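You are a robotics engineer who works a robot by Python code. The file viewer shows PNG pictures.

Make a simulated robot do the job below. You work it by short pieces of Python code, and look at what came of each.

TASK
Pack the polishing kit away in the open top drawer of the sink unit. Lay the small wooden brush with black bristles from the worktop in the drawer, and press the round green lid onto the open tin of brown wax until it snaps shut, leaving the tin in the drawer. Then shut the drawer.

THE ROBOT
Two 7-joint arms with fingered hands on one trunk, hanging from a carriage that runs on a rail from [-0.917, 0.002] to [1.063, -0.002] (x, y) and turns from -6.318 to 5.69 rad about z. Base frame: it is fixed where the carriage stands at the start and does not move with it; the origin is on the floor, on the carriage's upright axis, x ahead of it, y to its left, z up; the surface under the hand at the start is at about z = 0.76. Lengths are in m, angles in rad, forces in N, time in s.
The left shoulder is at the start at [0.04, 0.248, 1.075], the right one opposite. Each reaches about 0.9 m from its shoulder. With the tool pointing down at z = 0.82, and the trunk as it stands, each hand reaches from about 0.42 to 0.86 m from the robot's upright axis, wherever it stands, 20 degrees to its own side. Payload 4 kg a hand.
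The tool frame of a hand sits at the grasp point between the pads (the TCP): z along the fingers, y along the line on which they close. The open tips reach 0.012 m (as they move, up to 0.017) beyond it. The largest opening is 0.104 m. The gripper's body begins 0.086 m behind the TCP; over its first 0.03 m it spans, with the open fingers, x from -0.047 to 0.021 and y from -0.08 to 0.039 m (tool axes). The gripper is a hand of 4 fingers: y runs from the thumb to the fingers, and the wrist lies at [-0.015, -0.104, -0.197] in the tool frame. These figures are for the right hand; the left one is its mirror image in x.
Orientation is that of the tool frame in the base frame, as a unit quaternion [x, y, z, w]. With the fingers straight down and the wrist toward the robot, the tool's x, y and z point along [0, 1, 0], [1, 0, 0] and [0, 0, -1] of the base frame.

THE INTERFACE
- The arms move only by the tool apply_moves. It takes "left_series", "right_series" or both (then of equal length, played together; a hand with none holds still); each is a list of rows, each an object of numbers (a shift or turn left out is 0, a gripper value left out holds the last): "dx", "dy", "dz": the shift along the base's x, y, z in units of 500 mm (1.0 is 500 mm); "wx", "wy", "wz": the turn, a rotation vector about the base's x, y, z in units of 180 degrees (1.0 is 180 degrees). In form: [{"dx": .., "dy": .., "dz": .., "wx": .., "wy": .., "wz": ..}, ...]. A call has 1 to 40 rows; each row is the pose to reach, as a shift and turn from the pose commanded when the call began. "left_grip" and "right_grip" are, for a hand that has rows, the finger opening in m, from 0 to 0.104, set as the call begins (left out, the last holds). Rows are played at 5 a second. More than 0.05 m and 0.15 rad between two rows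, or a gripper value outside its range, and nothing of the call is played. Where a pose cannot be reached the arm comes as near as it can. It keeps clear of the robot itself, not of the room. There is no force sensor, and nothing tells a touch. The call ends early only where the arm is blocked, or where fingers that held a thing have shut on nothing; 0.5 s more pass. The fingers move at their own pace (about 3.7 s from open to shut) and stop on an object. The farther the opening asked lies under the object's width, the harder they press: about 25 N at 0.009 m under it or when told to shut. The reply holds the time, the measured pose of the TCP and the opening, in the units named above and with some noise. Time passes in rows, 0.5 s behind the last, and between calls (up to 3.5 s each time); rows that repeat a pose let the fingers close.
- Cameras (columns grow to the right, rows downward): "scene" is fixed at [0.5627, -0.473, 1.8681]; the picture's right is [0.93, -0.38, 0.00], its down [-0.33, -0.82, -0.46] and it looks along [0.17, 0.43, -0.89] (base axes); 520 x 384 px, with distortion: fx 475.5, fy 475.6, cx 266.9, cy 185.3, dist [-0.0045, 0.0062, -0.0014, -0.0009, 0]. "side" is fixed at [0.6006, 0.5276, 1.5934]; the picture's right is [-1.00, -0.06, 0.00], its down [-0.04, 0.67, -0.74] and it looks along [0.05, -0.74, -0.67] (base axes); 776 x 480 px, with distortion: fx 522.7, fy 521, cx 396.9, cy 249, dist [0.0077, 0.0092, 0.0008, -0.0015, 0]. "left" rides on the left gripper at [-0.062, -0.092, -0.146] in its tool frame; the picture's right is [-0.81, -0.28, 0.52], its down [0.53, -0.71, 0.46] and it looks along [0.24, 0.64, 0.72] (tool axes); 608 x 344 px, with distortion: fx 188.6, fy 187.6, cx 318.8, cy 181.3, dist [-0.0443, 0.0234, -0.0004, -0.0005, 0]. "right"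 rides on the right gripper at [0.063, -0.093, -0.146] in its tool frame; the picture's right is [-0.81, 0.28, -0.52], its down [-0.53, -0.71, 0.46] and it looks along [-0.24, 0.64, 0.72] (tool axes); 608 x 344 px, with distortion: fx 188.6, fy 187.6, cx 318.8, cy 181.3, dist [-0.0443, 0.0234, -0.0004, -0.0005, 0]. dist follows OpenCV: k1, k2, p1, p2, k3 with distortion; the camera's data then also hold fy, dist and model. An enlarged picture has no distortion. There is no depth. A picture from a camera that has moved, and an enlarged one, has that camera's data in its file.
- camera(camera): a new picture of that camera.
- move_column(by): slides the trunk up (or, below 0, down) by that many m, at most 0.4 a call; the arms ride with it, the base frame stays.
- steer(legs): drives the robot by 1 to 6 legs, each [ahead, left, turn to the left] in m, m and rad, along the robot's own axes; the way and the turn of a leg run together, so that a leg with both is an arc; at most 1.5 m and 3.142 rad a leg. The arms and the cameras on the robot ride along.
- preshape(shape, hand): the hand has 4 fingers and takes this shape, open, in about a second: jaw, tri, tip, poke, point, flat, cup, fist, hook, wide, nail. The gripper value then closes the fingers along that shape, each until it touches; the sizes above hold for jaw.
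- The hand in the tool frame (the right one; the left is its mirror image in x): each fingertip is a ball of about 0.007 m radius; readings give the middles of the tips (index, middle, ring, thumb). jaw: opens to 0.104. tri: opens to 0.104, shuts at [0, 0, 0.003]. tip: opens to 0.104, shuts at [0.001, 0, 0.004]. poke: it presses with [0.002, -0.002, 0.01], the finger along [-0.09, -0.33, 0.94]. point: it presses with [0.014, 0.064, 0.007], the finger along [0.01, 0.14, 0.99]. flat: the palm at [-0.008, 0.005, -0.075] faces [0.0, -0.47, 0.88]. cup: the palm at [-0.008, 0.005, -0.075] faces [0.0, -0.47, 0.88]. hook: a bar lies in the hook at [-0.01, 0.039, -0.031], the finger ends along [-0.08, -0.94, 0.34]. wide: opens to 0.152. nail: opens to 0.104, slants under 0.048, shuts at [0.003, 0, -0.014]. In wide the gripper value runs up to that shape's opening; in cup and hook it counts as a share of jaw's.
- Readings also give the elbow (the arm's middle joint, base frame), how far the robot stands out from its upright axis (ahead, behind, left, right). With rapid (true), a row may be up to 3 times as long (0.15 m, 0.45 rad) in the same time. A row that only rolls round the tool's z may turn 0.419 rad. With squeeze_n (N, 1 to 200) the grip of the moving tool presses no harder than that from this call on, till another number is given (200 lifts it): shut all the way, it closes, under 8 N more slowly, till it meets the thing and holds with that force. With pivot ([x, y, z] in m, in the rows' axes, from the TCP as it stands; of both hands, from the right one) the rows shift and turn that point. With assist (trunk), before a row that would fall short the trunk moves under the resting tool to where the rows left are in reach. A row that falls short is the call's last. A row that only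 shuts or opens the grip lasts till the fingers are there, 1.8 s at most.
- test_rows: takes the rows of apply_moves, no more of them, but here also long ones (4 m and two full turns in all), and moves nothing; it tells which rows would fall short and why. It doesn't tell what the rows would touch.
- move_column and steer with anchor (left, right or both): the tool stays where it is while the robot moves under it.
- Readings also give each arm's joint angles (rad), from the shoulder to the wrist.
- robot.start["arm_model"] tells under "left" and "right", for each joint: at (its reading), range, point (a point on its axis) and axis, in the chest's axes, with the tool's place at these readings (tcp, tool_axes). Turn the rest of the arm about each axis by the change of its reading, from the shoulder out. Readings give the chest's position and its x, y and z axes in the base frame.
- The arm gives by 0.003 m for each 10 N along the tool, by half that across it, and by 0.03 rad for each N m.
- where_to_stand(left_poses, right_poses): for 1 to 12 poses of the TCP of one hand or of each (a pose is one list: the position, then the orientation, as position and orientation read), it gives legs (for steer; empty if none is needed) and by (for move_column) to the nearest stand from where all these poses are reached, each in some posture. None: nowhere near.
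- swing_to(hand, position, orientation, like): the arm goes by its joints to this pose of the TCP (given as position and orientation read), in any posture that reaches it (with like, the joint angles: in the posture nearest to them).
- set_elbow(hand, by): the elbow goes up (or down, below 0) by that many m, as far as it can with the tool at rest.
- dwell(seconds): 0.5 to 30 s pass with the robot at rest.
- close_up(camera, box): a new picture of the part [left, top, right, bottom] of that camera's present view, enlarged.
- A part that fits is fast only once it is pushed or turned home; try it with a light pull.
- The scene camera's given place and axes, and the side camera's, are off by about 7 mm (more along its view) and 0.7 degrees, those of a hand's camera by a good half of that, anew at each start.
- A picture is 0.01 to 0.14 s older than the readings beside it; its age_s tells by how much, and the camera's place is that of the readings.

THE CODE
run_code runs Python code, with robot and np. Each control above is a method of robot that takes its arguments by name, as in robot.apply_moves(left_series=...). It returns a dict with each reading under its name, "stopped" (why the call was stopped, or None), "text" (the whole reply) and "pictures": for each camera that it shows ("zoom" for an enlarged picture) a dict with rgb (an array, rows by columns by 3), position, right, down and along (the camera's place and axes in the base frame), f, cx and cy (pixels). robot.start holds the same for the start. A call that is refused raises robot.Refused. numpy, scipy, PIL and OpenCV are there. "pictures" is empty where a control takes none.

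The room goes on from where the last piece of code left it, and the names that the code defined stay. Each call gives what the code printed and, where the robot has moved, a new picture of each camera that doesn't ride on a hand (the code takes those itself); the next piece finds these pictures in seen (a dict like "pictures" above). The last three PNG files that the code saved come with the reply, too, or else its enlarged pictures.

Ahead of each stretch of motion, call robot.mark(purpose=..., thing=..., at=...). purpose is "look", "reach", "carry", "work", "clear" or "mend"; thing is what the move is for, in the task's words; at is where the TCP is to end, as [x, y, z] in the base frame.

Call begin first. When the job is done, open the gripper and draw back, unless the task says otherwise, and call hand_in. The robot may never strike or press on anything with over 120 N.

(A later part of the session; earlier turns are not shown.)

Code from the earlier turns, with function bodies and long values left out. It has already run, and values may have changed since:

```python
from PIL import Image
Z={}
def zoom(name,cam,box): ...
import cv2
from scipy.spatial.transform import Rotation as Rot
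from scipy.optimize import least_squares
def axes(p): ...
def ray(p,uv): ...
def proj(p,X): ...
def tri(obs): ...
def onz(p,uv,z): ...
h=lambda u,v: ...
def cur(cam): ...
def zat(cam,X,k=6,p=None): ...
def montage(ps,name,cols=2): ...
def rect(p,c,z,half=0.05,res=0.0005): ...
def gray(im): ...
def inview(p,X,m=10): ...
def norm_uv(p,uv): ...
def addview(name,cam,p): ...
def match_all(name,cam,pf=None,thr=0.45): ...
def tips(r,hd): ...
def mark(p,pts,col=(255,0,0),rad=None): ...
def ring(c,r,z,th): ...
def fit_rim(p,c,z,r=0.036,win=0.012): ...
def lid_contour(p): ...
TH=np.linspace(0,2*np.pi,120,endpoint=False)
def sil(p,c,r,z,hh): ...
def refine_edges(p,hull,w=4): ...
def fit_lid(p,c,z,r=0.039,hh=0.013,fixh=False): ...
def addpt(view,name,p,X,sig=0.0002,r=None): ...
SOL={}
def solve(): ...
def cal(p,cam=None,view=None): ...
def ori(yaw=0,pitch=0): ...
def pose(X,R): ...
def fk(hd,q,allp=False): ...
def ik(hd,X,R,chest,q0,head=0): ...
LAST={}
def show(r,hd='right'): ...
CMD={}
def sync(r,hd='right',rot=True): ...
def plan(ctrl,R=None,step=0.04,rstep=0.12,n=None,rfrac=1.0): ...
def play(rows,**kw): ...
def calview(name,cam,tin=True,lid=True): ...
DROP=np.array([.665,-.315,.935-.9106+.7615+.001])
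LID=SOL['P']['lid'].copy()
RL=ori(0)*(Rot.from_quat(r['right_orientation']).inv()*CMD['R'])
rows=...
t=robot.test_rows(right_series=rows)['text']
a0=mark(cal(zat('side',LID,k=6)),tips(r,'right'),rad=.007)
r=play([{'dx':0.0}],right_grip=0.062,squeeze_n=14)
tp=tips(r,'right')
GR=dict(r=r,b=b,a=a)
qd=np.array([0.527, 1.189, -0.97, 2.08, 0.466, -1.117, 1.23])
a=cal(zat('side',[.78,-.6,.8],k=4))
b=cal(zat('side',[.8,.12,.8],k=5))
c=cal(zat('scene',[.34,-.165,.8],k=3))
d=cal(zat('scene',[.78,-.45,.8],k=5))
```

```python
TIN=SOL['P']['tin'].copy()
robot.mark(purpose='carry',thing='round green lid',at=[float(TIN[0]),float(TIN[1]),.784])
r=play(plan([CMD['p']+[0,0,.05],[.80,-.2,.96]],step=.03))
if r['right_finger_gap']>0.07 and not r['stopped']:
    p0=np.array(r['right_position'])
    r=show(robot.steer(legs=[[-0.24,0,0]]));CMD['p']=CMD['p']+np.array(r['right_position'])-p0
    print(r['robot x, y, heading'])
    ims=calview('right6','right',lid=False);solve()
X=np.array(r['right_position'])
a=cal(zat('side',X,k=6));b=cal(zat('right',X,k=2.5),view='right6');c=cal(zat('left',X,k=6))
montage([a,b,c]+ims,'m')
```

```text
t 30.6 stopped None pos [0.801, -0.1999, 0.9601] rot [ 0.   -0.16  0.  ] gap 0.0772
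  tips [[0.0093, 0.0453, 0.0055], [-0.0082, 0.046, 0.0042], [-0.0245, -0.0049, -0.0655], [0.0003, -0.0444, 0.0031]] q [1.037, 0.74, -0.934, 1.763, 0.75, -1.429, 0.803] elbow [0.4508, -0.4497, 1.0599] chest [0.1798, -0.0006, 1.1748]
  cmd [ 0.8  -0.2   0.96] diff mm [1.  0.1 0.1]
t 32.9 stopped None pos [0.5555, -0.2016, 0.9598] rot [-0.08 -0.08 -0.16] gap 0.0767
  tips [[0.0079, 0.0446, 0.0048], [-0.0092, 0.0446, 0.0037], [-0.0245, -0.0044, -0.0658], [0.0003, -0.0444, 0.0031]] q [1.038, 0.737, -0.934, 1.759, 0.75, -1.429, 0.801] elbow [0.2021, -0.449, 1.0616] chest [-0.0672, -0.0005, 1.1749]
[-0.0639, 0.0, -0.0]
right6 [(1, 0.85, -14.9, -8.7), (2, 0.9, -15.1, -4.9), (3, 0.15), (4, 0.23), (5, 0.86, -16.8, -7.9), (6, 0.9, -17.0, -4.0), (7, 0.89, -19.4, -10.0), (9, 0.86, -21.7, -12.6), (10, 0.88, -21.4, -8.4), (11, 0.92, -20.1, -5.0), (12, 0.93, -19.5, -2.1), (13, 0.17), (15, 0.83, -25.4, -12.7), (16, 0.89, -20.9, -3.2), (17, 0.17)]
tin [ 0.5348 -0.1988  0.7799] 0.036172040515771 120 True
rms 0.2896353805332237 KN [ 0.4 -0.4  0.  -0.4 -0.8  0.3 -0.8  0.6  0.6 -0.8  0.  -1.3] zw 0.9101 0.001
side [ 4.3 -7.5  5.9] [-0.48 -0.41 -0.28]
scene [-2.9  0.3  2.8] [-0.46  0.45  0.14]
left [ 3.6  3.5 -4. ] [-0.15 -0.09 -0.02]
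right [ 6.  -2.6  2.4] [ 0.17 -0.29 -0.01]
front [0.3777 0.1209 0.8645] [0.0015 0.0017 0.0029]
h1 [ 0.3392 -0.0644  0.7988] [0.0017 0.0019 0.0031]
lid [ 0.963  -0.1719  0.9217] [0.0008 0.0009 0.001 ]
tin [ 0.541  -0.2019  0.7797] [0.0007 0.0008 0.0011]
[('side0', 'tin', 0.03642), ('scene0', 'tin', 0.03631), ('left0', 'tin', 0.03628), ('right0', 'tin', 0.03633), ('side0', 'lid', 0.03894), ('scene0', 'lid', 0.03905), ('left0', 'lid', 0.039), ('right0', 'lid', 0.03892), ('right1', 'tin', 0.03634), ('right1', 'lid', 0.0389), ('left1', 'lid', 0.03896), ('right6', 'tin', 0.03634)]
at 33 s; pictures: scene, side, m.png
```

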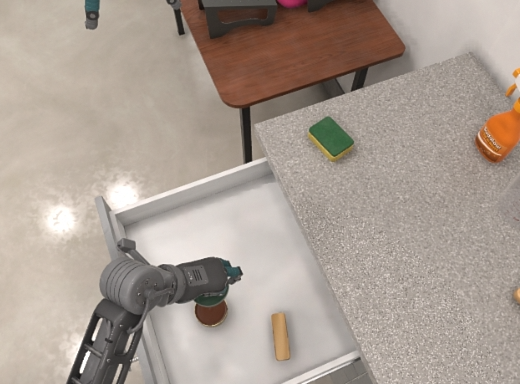

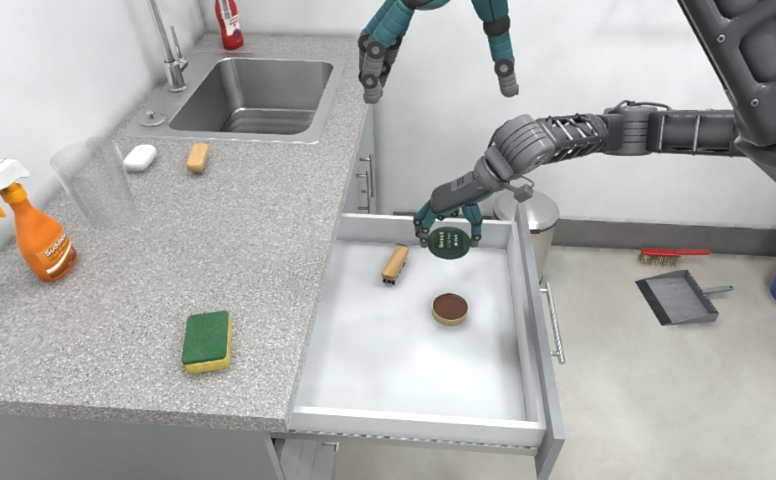

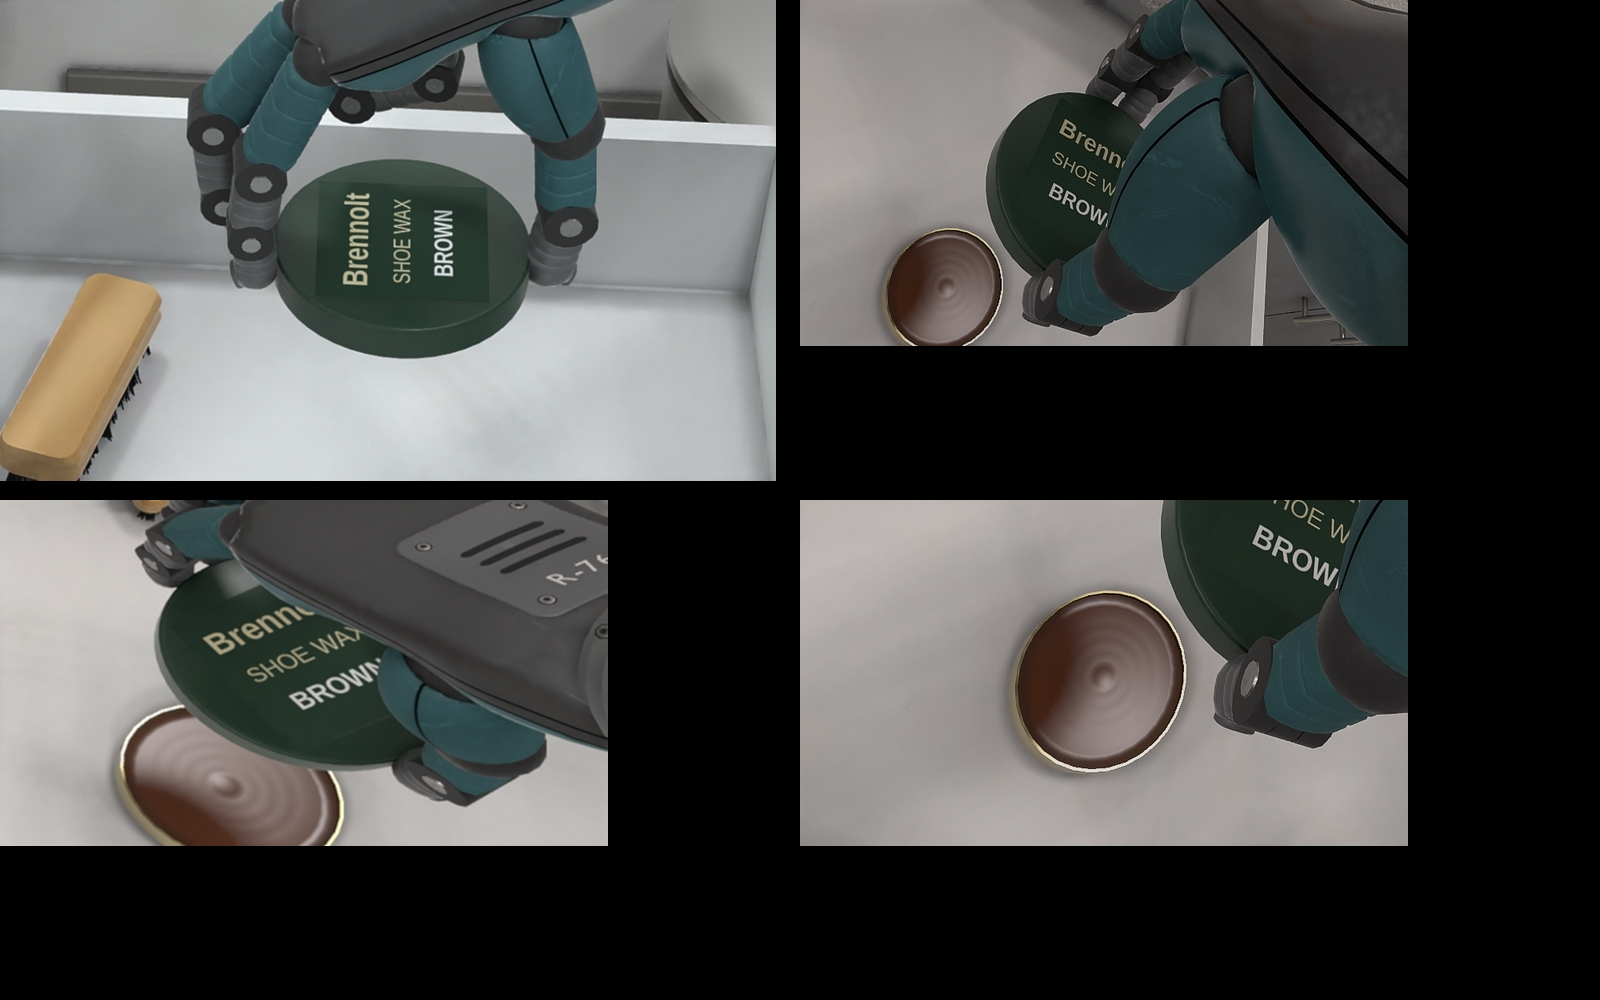

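```python
LID=SOL['P']['lid'].copy();TIN=SOL['P']['tin'].copy()
RES=0.00025
def rect2(p,c,R,half=0.045):
    n=int(round(2*half/RES)); g=(np.arange(n)-(n-1)/2)*RES
    X,Y=np.meshgrid(g,-g);P=R.apply(np.stack([X,Y,0*X],-1).reshape(-1,3))+c
    cc=(P-p['position'])@axes(p)
    u=(cc[:,0]/cc[:,2]*p['f']+p['cx']).reshape(n,n).astype(np.float32);v=(cc[:,1]/cc[:,2]*p['f']+p['cy']).reshape(n,n).astype(np.float32)
    return cv2.remap(p['rgb'],u,v,cv2.INTER_CUBIC)
TPL=rect2(cal(Z['lid'][1]),LID,Rot.identity())
g2=lambda im:cv2.GaussianBlur(im[...,0].astype(np.float32),(0,0),1.0)
TG=g2(TPL)
PP=[(x,y) for x in(.013,-.001,-.013) for y in(-.018,-.012,-.006,0,.006,.012,.018)]
def lidpose(ps,c,R=Rot.identity(),verbose=True):
    c=np.array(c,float)
    for it,S in enumerate([20,8,5]):
        obs=[]
        for k,p in enumerate(ps):
            im=g2(rect2(p,c,R))
            for x,y in PP:
                u=int(round(179.5+x/RES));v=int(round(179.5-y/RES));w=22
                m=cv2.matchTemplate(im[v-w-S:v+w+S+1,u-w-S:u+w+S+1],TG[v-w:v+w+1,u-w:u+w+1],cv2.TM_CCOEFF_NORMED);_,s,_,(a,b)=cv2.minMaxLoc(m)
                if s<.88 or not(0<a<2*S and 0<b<2*S): continue
                sp=lambda l,c,r:(l-r)/(2*(l-2*c+r))
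                da=a+sp(*m[b,a-1:a+2])-S; db=b+sp(*m[b-1:b+2,a])-S
                L=np.array([(u-179.5)*RES,(179.5-v)*RES,0]);X=R.apply(L+[da*RES,-db*RES,0])+c
                obs.append((k,L,X))
        def res(q):
            Rq=Rot.from_rotvec(q[3:6]);o=[]
            for k,L,X in obs:
                p=ps[k];d=X-p['position'];d/=np.linalg.norm(d);e=Rq.apply(L)+q[:3]+q[6+3*k:9+3*k]-X;o.extend((e-d*(e@d))/0.00005)
            return np.r_[o,q[6:]/0.0004]
        f=least_squares(res,[*c,*R.as_rotvec(),*np.zeros(3*len(ps))],loss='soft_l1',x_scale=.001);c=f.x[:3];R=Rot.from_rotvec(f.x[3:6])
    if verbose: print('lid',c.round(4),'rot',np.degrees(f.x[3:6]).round(2),'n',[sum(o[0]==k for o in obs) for k in range(len(ps))],'rms',np.sqrt((f.fun**2).mean()).round(2),'off',(f.x[6:]*1000).round(1))
    return c,R
b=cal(zat('right',X,k=4),view='right6')
cL,RLid=lidpose([a,b,c],X+[0,0,-.001])
lidpose([a,b],cL,RLid);lidpose([a,c],cL,RLid)
print('tcp',X,CMD['p'])
lidpose([GR['a'],GR['b']],LID)
Image.fromarray(np.hstack([TPL]+[rect2(p,cL,RLid) for p in(a,b,c)])).save('m.png')
```

```text
lid [ 0.5549 -0.2022  0.962 ] rot [-0.77  0.64 -0.14] n [21, 12, 0] rms 0.16 off [ 0.   0.  -0.1 -0.  -0.   0.1  0.   0.   0. ]
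lid [ 0.5549 -0.2023  0.962 ] rot [-0.77  0.62 -0.12] n [21, 12] rms 0.19 off [ 0.   0.  -0.1 -0.  -0.   0.1]
lid [ 0.5562 -0.2042  0.9624] rot [-0.93  0.2  -0.23] n [0, 16] rms 0.17 off [-0. -0. -0.  0. -0. -0.]
tcp [ 0.5555 -0.2016  0.9598] [ 0.5545 -0.2017  0.9597]
lid [ 0.9651 -0.1722  0.9231] rot [-0.69  0.28 -0.31] n [21, 12] rms 0.17 off [ 0.   0.   0.1 -0.  -0.  -0.1]
at 33 s; pictures: m.png
```

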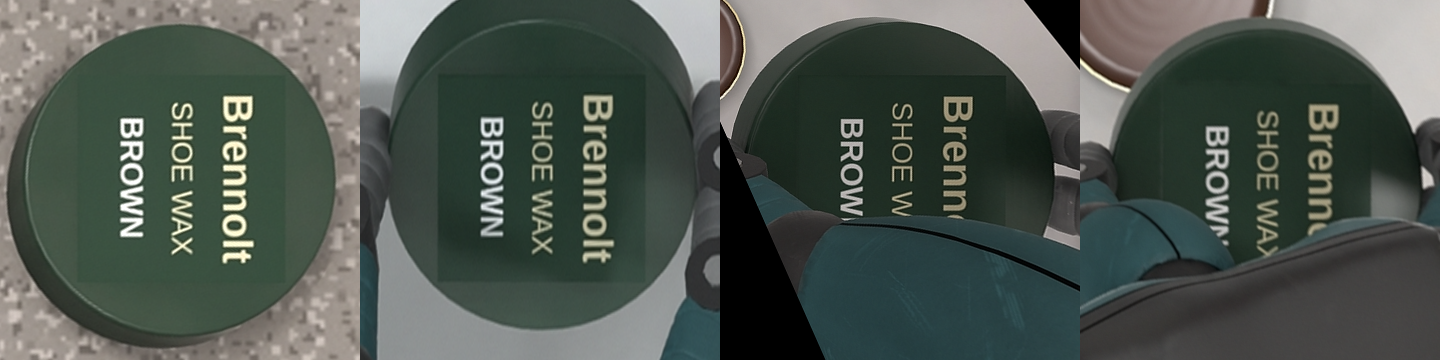

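```python
off=cL-CMD['p']
Rc=Rot.from_rotvec(np.radians([.77,-.6,0]))*CMD['R']
tg=TIN+[0,0,.0115+.006]-off
r=play(plan([tg+[0,0,.08],tg],Rc,step=.03))
def relook(name,z=None):
    X=np.array(LAST['right_position'])
    a=cal(zat('side',X,k=6));b=cal(zat('right',X,k=3.2));c=cal(zat('left',X,k=6),view=name);d=cal(zat('scene',X,k=6))
    return a,b,c,d
import io,contextlib
with contextlib.redirect_stdout(io.StringIO()):
    calview('left7','left',tin=False,lid=False);solve()
TIN=SOL['P']['tin'].copy()
ps=relook('left7')
cL,RLid=lidpose(ps,CMD['p']+off);lidpose([ps[0],ps[2],ps[3]],cL,RLid);print('tin',TIN.round(4))
montage([mark(p,ring(TIN,.0374,TIN[2],TH[::6])) for p in ps],'m')
```

```text
t 34.9 stopped None pos [0.5407, -0.2014, 0.7958] rot [ 0.81 -0.81 -0.16] gap 0.0781
  tips [[0.008, 0.0444, 0.0048], [-0.0092, 0.0446, 0.0037], [-0.0245, -0.0044, -0.0658], [-0.0006, -0.0446, 0.0029]] q [0.787, 0.74, -1.037, 1.679, 0.527, -1.121, 0.902] elbow [0.165, -0.4505, 1.005] chest [-0.0679, 0.0015, 1.1756]
  cmd [ 0.5406 -0.2014  0.7949] diff mm [0.1 0.  0.9]
lid [ 0.5408 -0.203   0.7976] rot [-0.22 -0.28  0.11] n [21, 12, 12, 0] rms 0.23 off [ 0.1  0.2 -0.1 -0.3 -0.2  0.2  0.1  0.  -0.   0.   0.   0. ]
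lid [ 0.5409 -0.203   0.7973] rot [-0.21 -0.25  0.07] n [21, 12, 0] rms 0.11 off [-0.   0.1  0.   0.  -0.1 -0.   0.   0.   0. ]
tin [ 0.5411 -0.2019  0.7798]
at 35 s; pictures: scene, side, m.png
```

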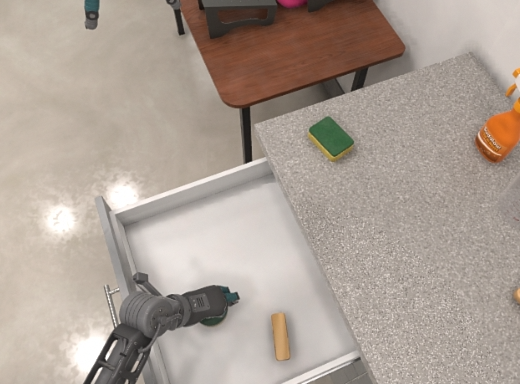

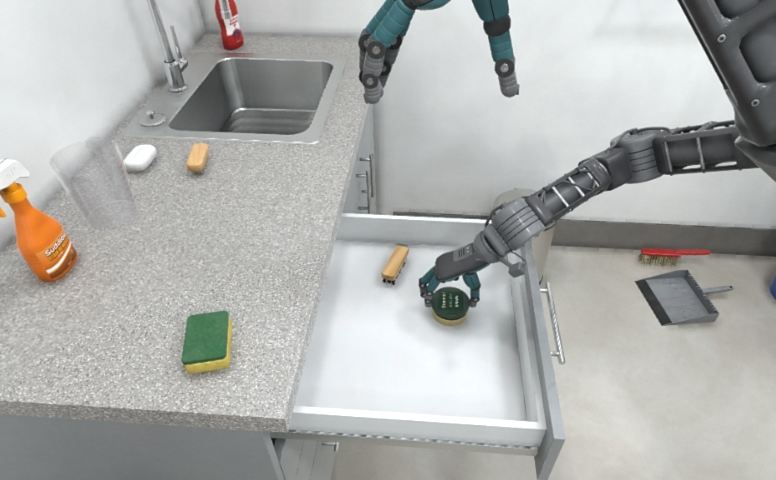

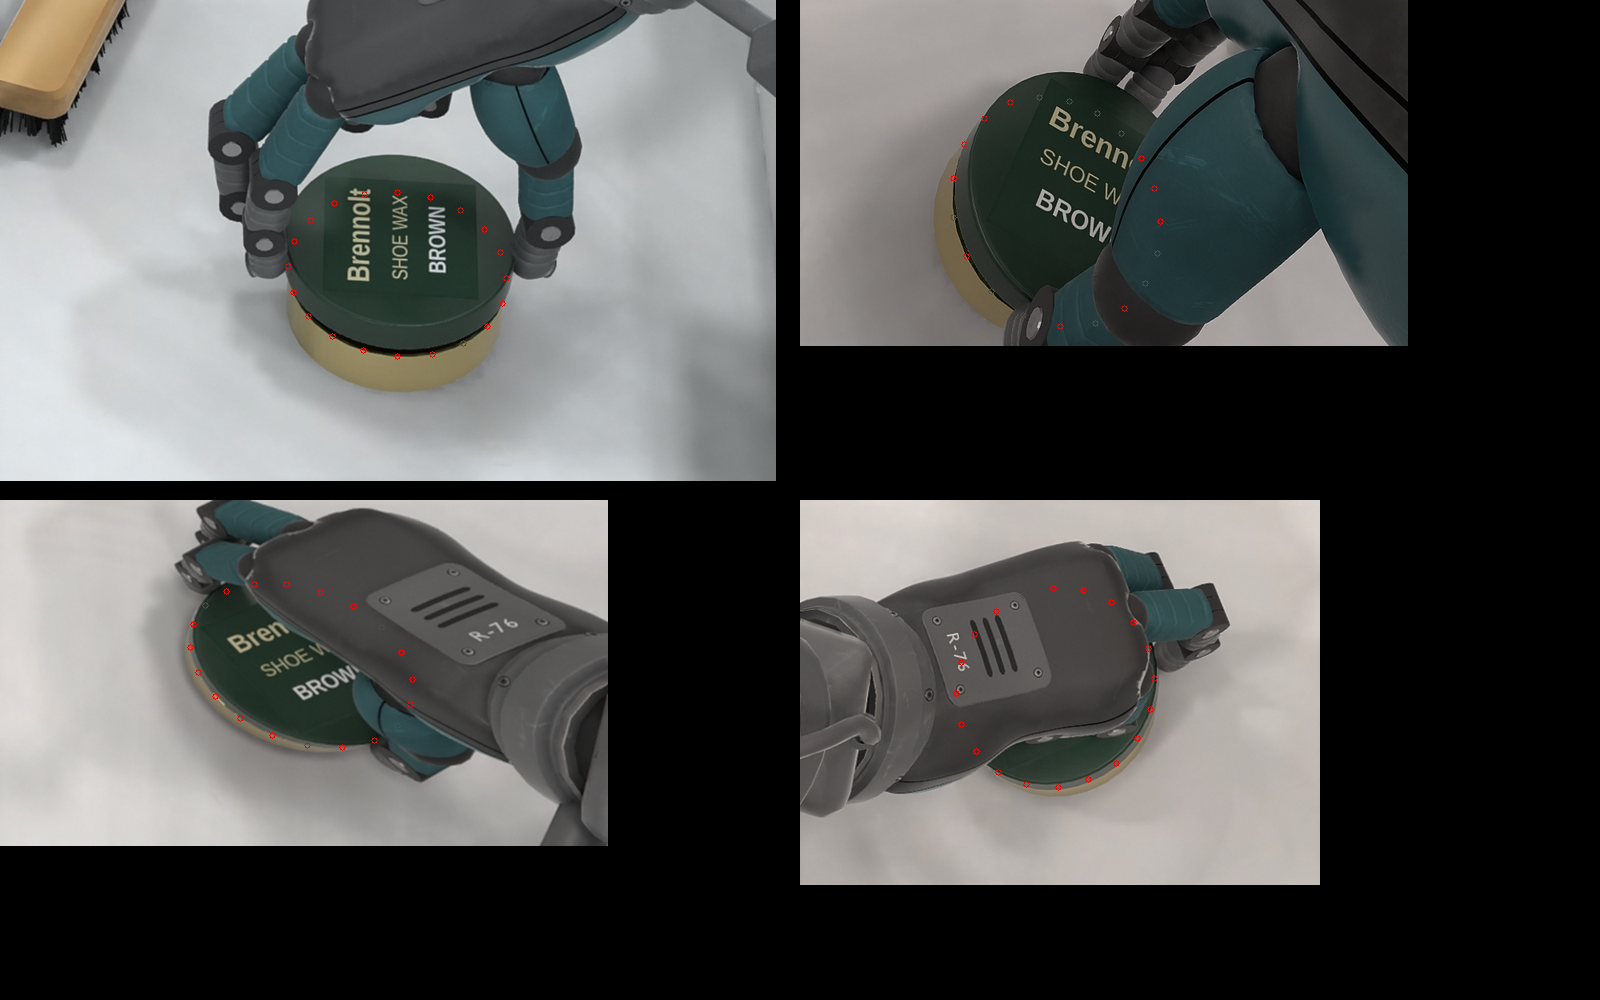

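```python
def overlay(p,c,R,k=3,box=None):
    im=cv2.resize(p['rgb'],None,fx=k,fy=k,interpolation=cv2.INTER_CUBIC)
    im=(255*(im/255.)**0.7).astype(np.uint8)
    for P,col in[(R.apply(ring([0,0],.039,0,TH))+c,(255,0,0)),(R.apply(ring([0,0],.039,-.0115,TH))+c,(0,255,255)),(ring(TIN,.0374,TIN[2]-.0185,TH),(0,0,255))]:
        for u,v in proj(p,P): cv2.circle(im,(int(round((u+.5)*k-.5)),int(round((v+.5)*k-.5))),1,col,-1)
    u,v=(proj(p,c-[0,0,.01])[0]*k).astype(int)
    return np.array(Image.fromarray(im).crop((u-400,v-380,u+400,v+380)))
Image.fromarray(np.hstack([overlay(ps[0],cL,RLid),overlay(ps[3],cL,RLid)])).save('m.png')
```

```text
at 35 s; pictures: m.png
```

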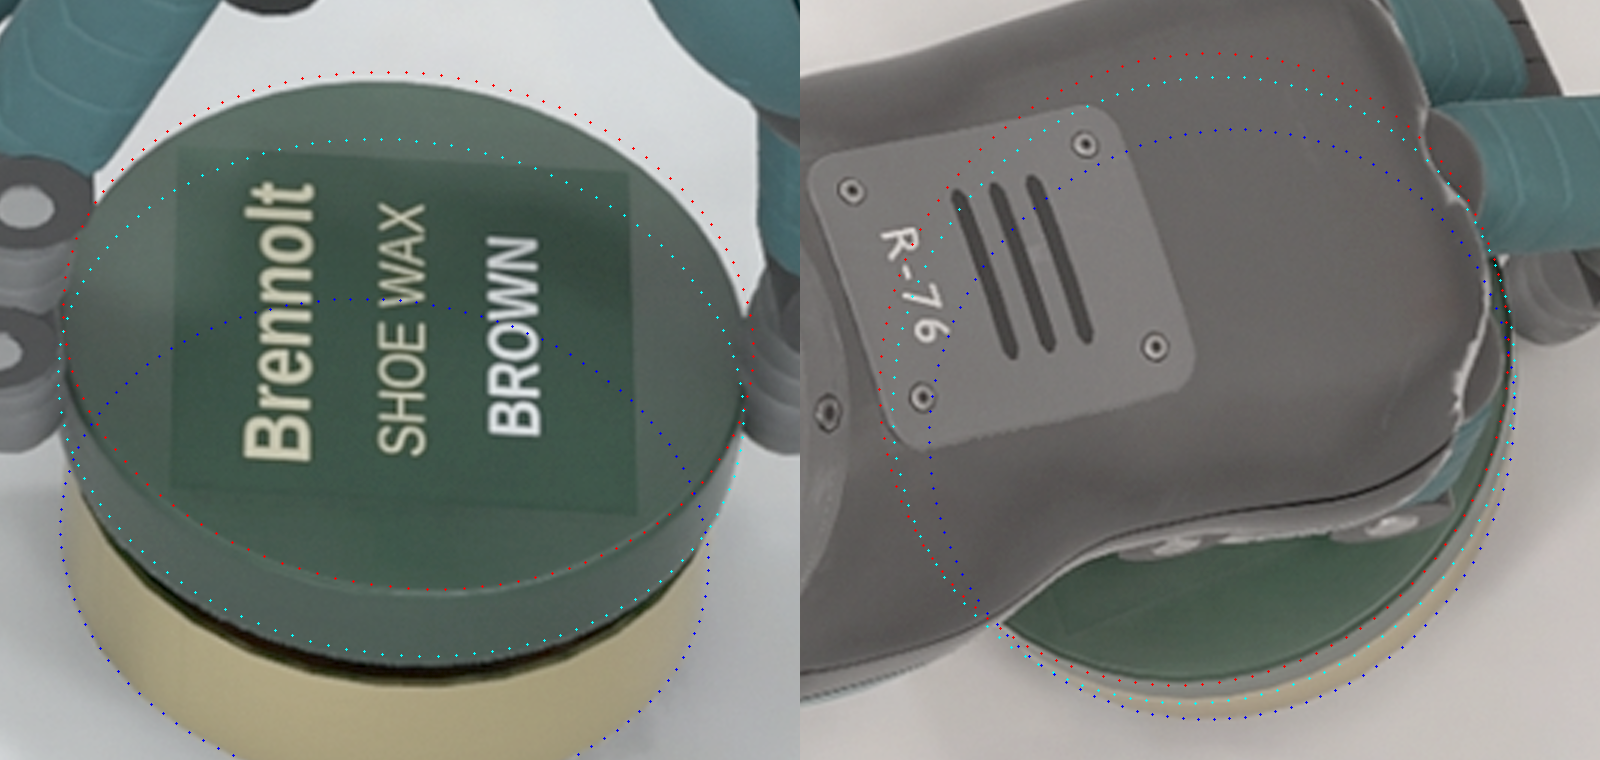

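```python
r=play(plan([CMD['p']+[.0002,.0002,-.013]],Rot.from_rotvec(np.radians([.15,.2,0]))*CMD['R'],n=6))
def check(name):
    global ps,cL,RLid
    with contextlib.redirect_stdout(io.StringIO()):
        calview(name,'left',tin=False,lid=False);solve()
    ps=relook(name)
    cL,RLid=lidpose(ps,[.541,-.2028,.785])
    Image.fromarray(np.hstack([overlay(ps[0],cL+[0,.0009,-.0004],RLid),overlay(ps[1],cL+[0,.0009,-.0004],RLid,k=2)])).save('m.png')
check('left8')
```

```text
t 36.3 stopped None pos [0.5391, -0.2001, 0.7821] rot [ 0.97 -0.32 -0.32] gap 0.0781
  tips [[0.008, 0.0444, 0.0048], [-0.0092, 0.0446, 0.0037], [-0.0245, -0.0044, -0.0658], [-0.0006, -0.0446, 0.0029]] q [0.773, 0.728, -1.042, 1.655, 0.52, -1.101, 0.901] elbow [0.1645, -0.4429, 1.001] chest [-0.0679, 0.0015, 1.1756]
  cmd [ 0.5408 -0.2012  0.7819] diff mm [-1.7  1.1  0.2]
lid [ 0.5402 -0.2024  0.7843] rot [-0.    0.2   0.13] n [21, 12, 11, 0] rms 0.28 off [ 0.2 -0.2 -0.1 -0.7  0.6 -0.   0.2 -0.2  0.1  0.   0.   0. ]
at 36 s; pictures: scene, side, m.png
```

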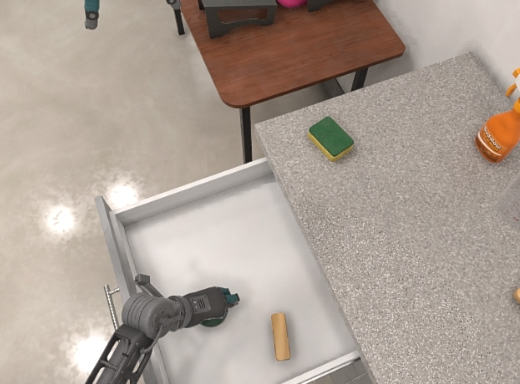

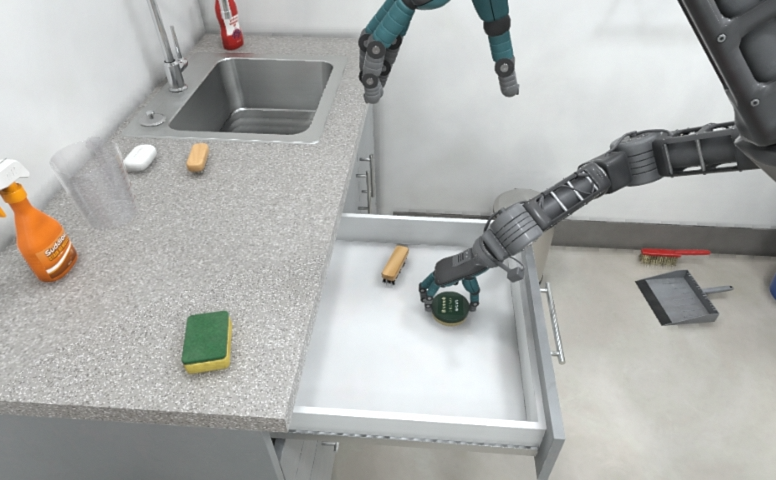

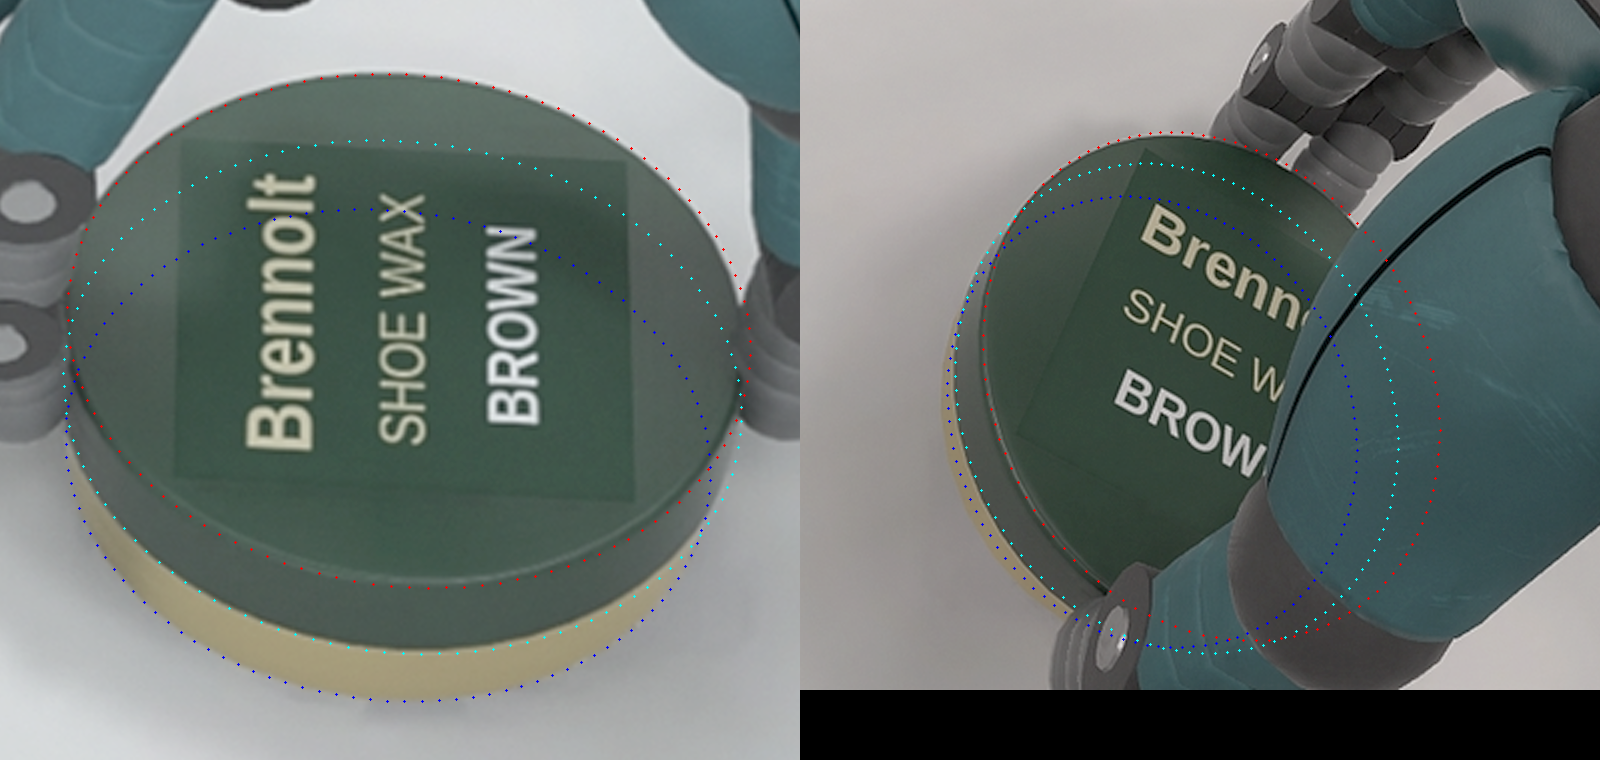

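```python
robot.mark(purpose='work',thing='round green lid',at=(CMD['p']+[0,0,-.007]).tolist())
r=play(plan([CMD['p']+[.0004,0,-.007]],n=5),squeeze_n=22)
check('left9')
```

```text
t 37.5 stopped None pos [0.5405, -0.2007, 0.78] rot [ 0.97 -0.49 -0.16] gap 0.0759
  tips [[0.0077, 0.0431, 0.0046], [-0.008, 0.0425, 0.0035], [-0.0245, -0.0044, -0.0658], [-0.0006, -0.0446, 0.0029]] q [0.77, 0.724, -1.042, 1.646, 0.515, -1.093, 0.901] elbow [0.1644, -0.4444, 1.0008] chest [-0.0677, 0.0013, 1.1757]
  cmd [ 0.5412 -0.2012  0.7749] diff mm [-0.7  0.5  5.1]
lid [ 0.5413 -0.2028  0.7824] rot [-0.06 -0.04  0.34] n [21, 12, 11, 0] rms 0.17 off [-0.1  0.1  0.   0.1 -0.2 -0.   0.   0.1 -0.   0.   0.   0. ]
at 37 s; pictures: scene, side, m.png
```

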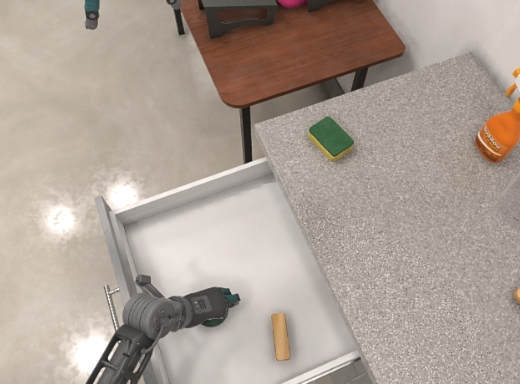

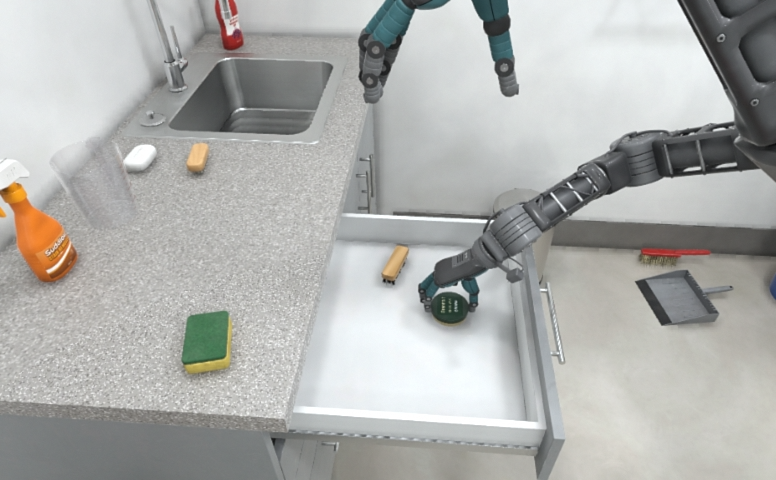

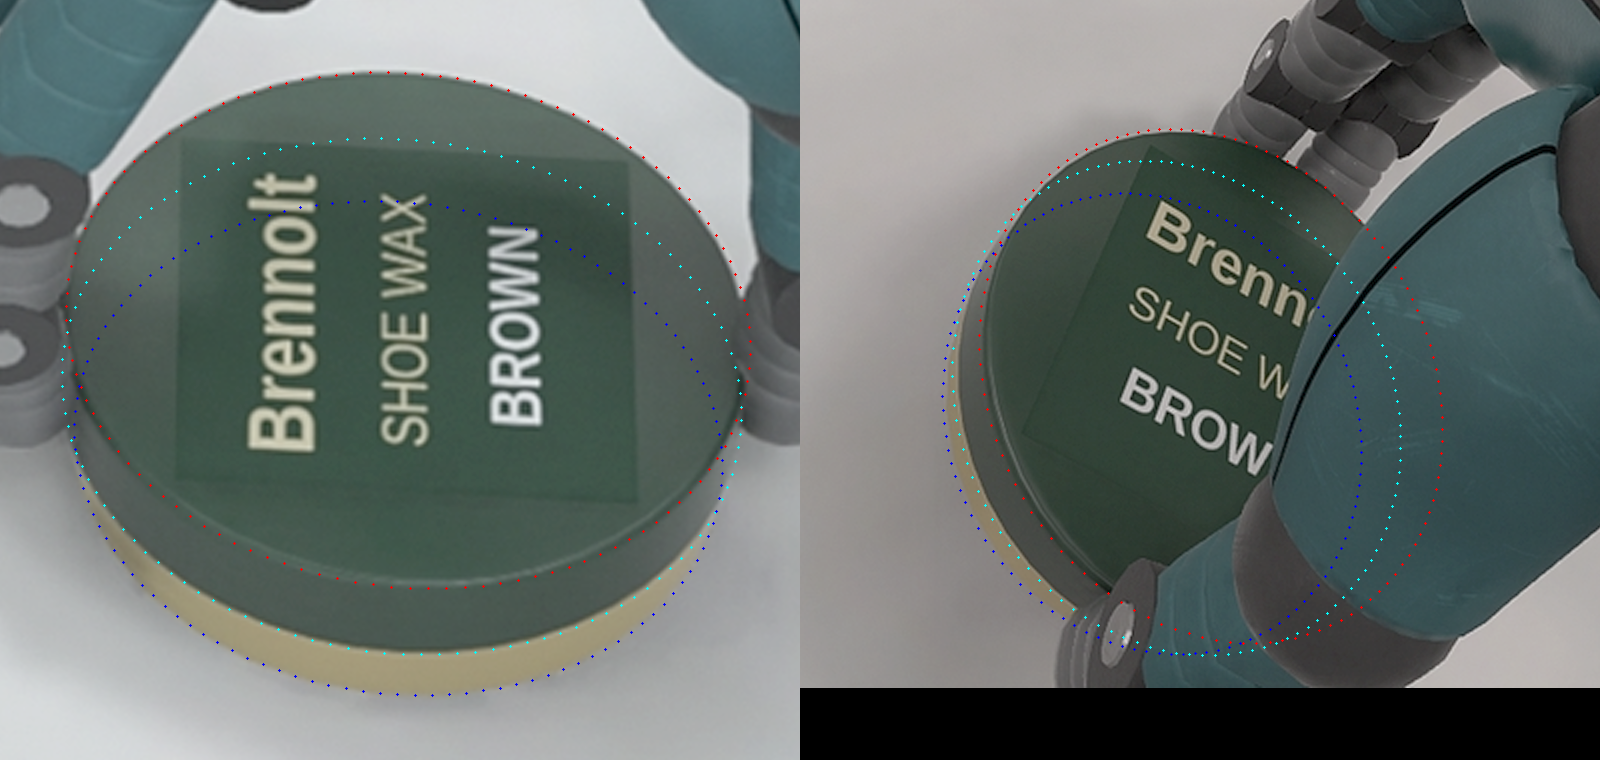

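```python
robot.mark(purpose='work',thing='round green lid',at=(CMD['p']+[0,0,-.005]).tolist())
r=play(plan([CMD['p']+[0,0,-.005]],n=4))
check('left10')
```

```text
t 38.4 stopped None pos [0.5429, -0.2027, 0.7777] rot [ 1.13 -0.49 -0.16] gap 0.0753
  tips [[0.0077, 0.0431, 0.0046], [-0.008, 0.0425, 0.0035], [-0.0245, -0.0044, -0.0658], [-0.0006, -0.0446, 0.0029]] q [0.768, 0.723, -1.04, 1.641, 0.513, -1.086, 0.901] elbow [0.1662, -0.4453, 0.996] chest [-0.0676, 0.0014, 1.1757]
  cmd [ 0.5412 -0.2012  0.7699] diff mm [ 1.7 -1.5  7.8]
lid [ 0.5414 -0.2024  0.7816] rot [ 0.01 -0.05  0.24] n [21, 12, 11, 0] rms 0.25 off [ 0.2  0.  -0.1 -0.6 -0.   0.1  0.2  0.  -0.   0.   0.   0. ]
at 38 s; pictures: scene, side, m.png
```

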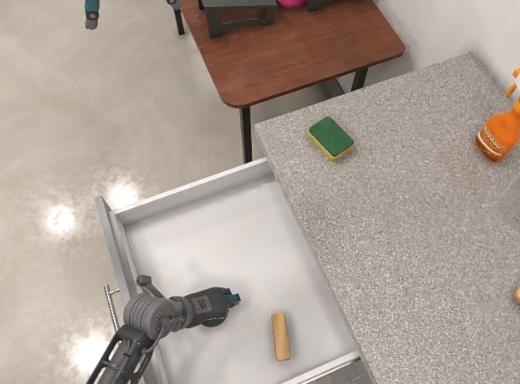

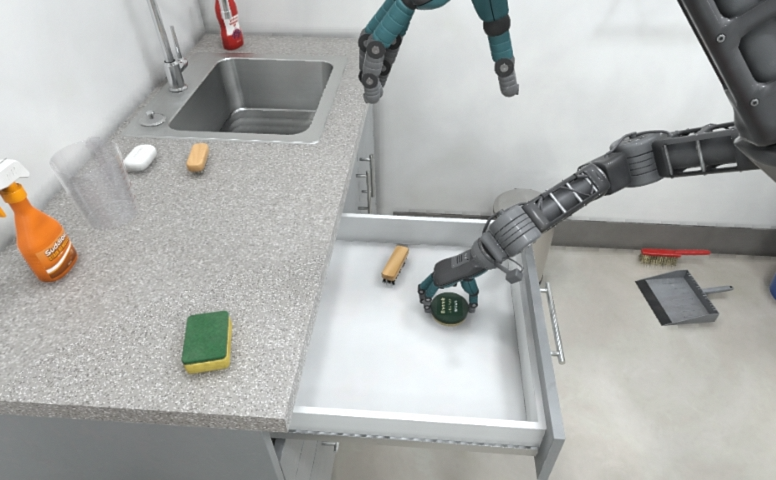

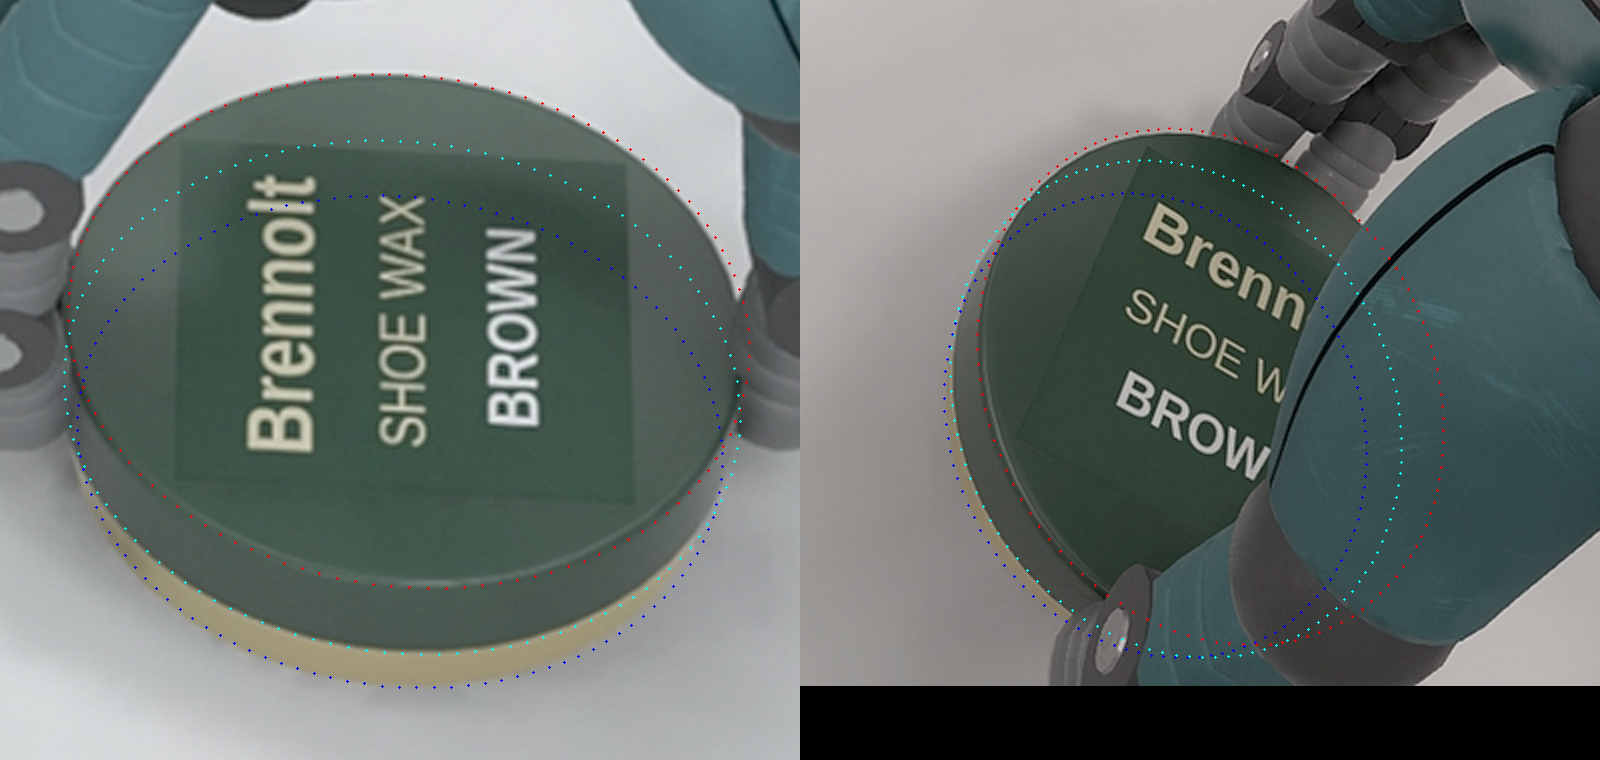

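```python
s0=cal(zat('side',TIN,k=6));r0=ps[1]
robot.mark(purpose='work',thing='round green lid',at=[float(CMD['p'][0]),float(CMD['p'][1]),.786])
r=play(plan([[*CMD['p'][:2],.786]],n=4))
check('left11')
s1=cal(zat('side',TIN,k=6))
cr=lambda p:np.array(Image.fromarray(p['rgb']).crop((230,90,570,400)).resize((782,713),Image.LANCZOS))
Image.fromarray(np.hstack([cr(s0),cr(s1)])).save('n.png')
```

```text
t 39.5 stopped None pos [0.5384, -0.2009, 0.787] rot [ 0.89 -0.24 -0.32] gap 0.0754
  tips [[0.0077, 0.0431, 0.0046], [-0.008, 0.0425, 0.0035], [-0.0245, -0.0044, -0.0658], [0.0009, -0.0454, 0.0028]] q [0.773, 0.728, -1.033, 1.662, 0.522, -1.11, 0.897] elbow [0.1625, -0.4444, 1.0022] chest [-0.0678, 0.0016, 1.1756]
  cmd [ 0.5412 -0.2012  0.786 ] diff mm [-2.8  0.3  1. ]
lid [ 0.5392 -0.2019  0.7881] rot [-0.29 -0.08  0.11] n [21, 12, 11, 0] rms 0.17 off [ 0.2  0.1 -0.1 -0.3 -0.1  0.   0.1 -0.   0.1  0.   0.   0. ]
at 40 s; pictures: scene, side, m.png, n.png
```

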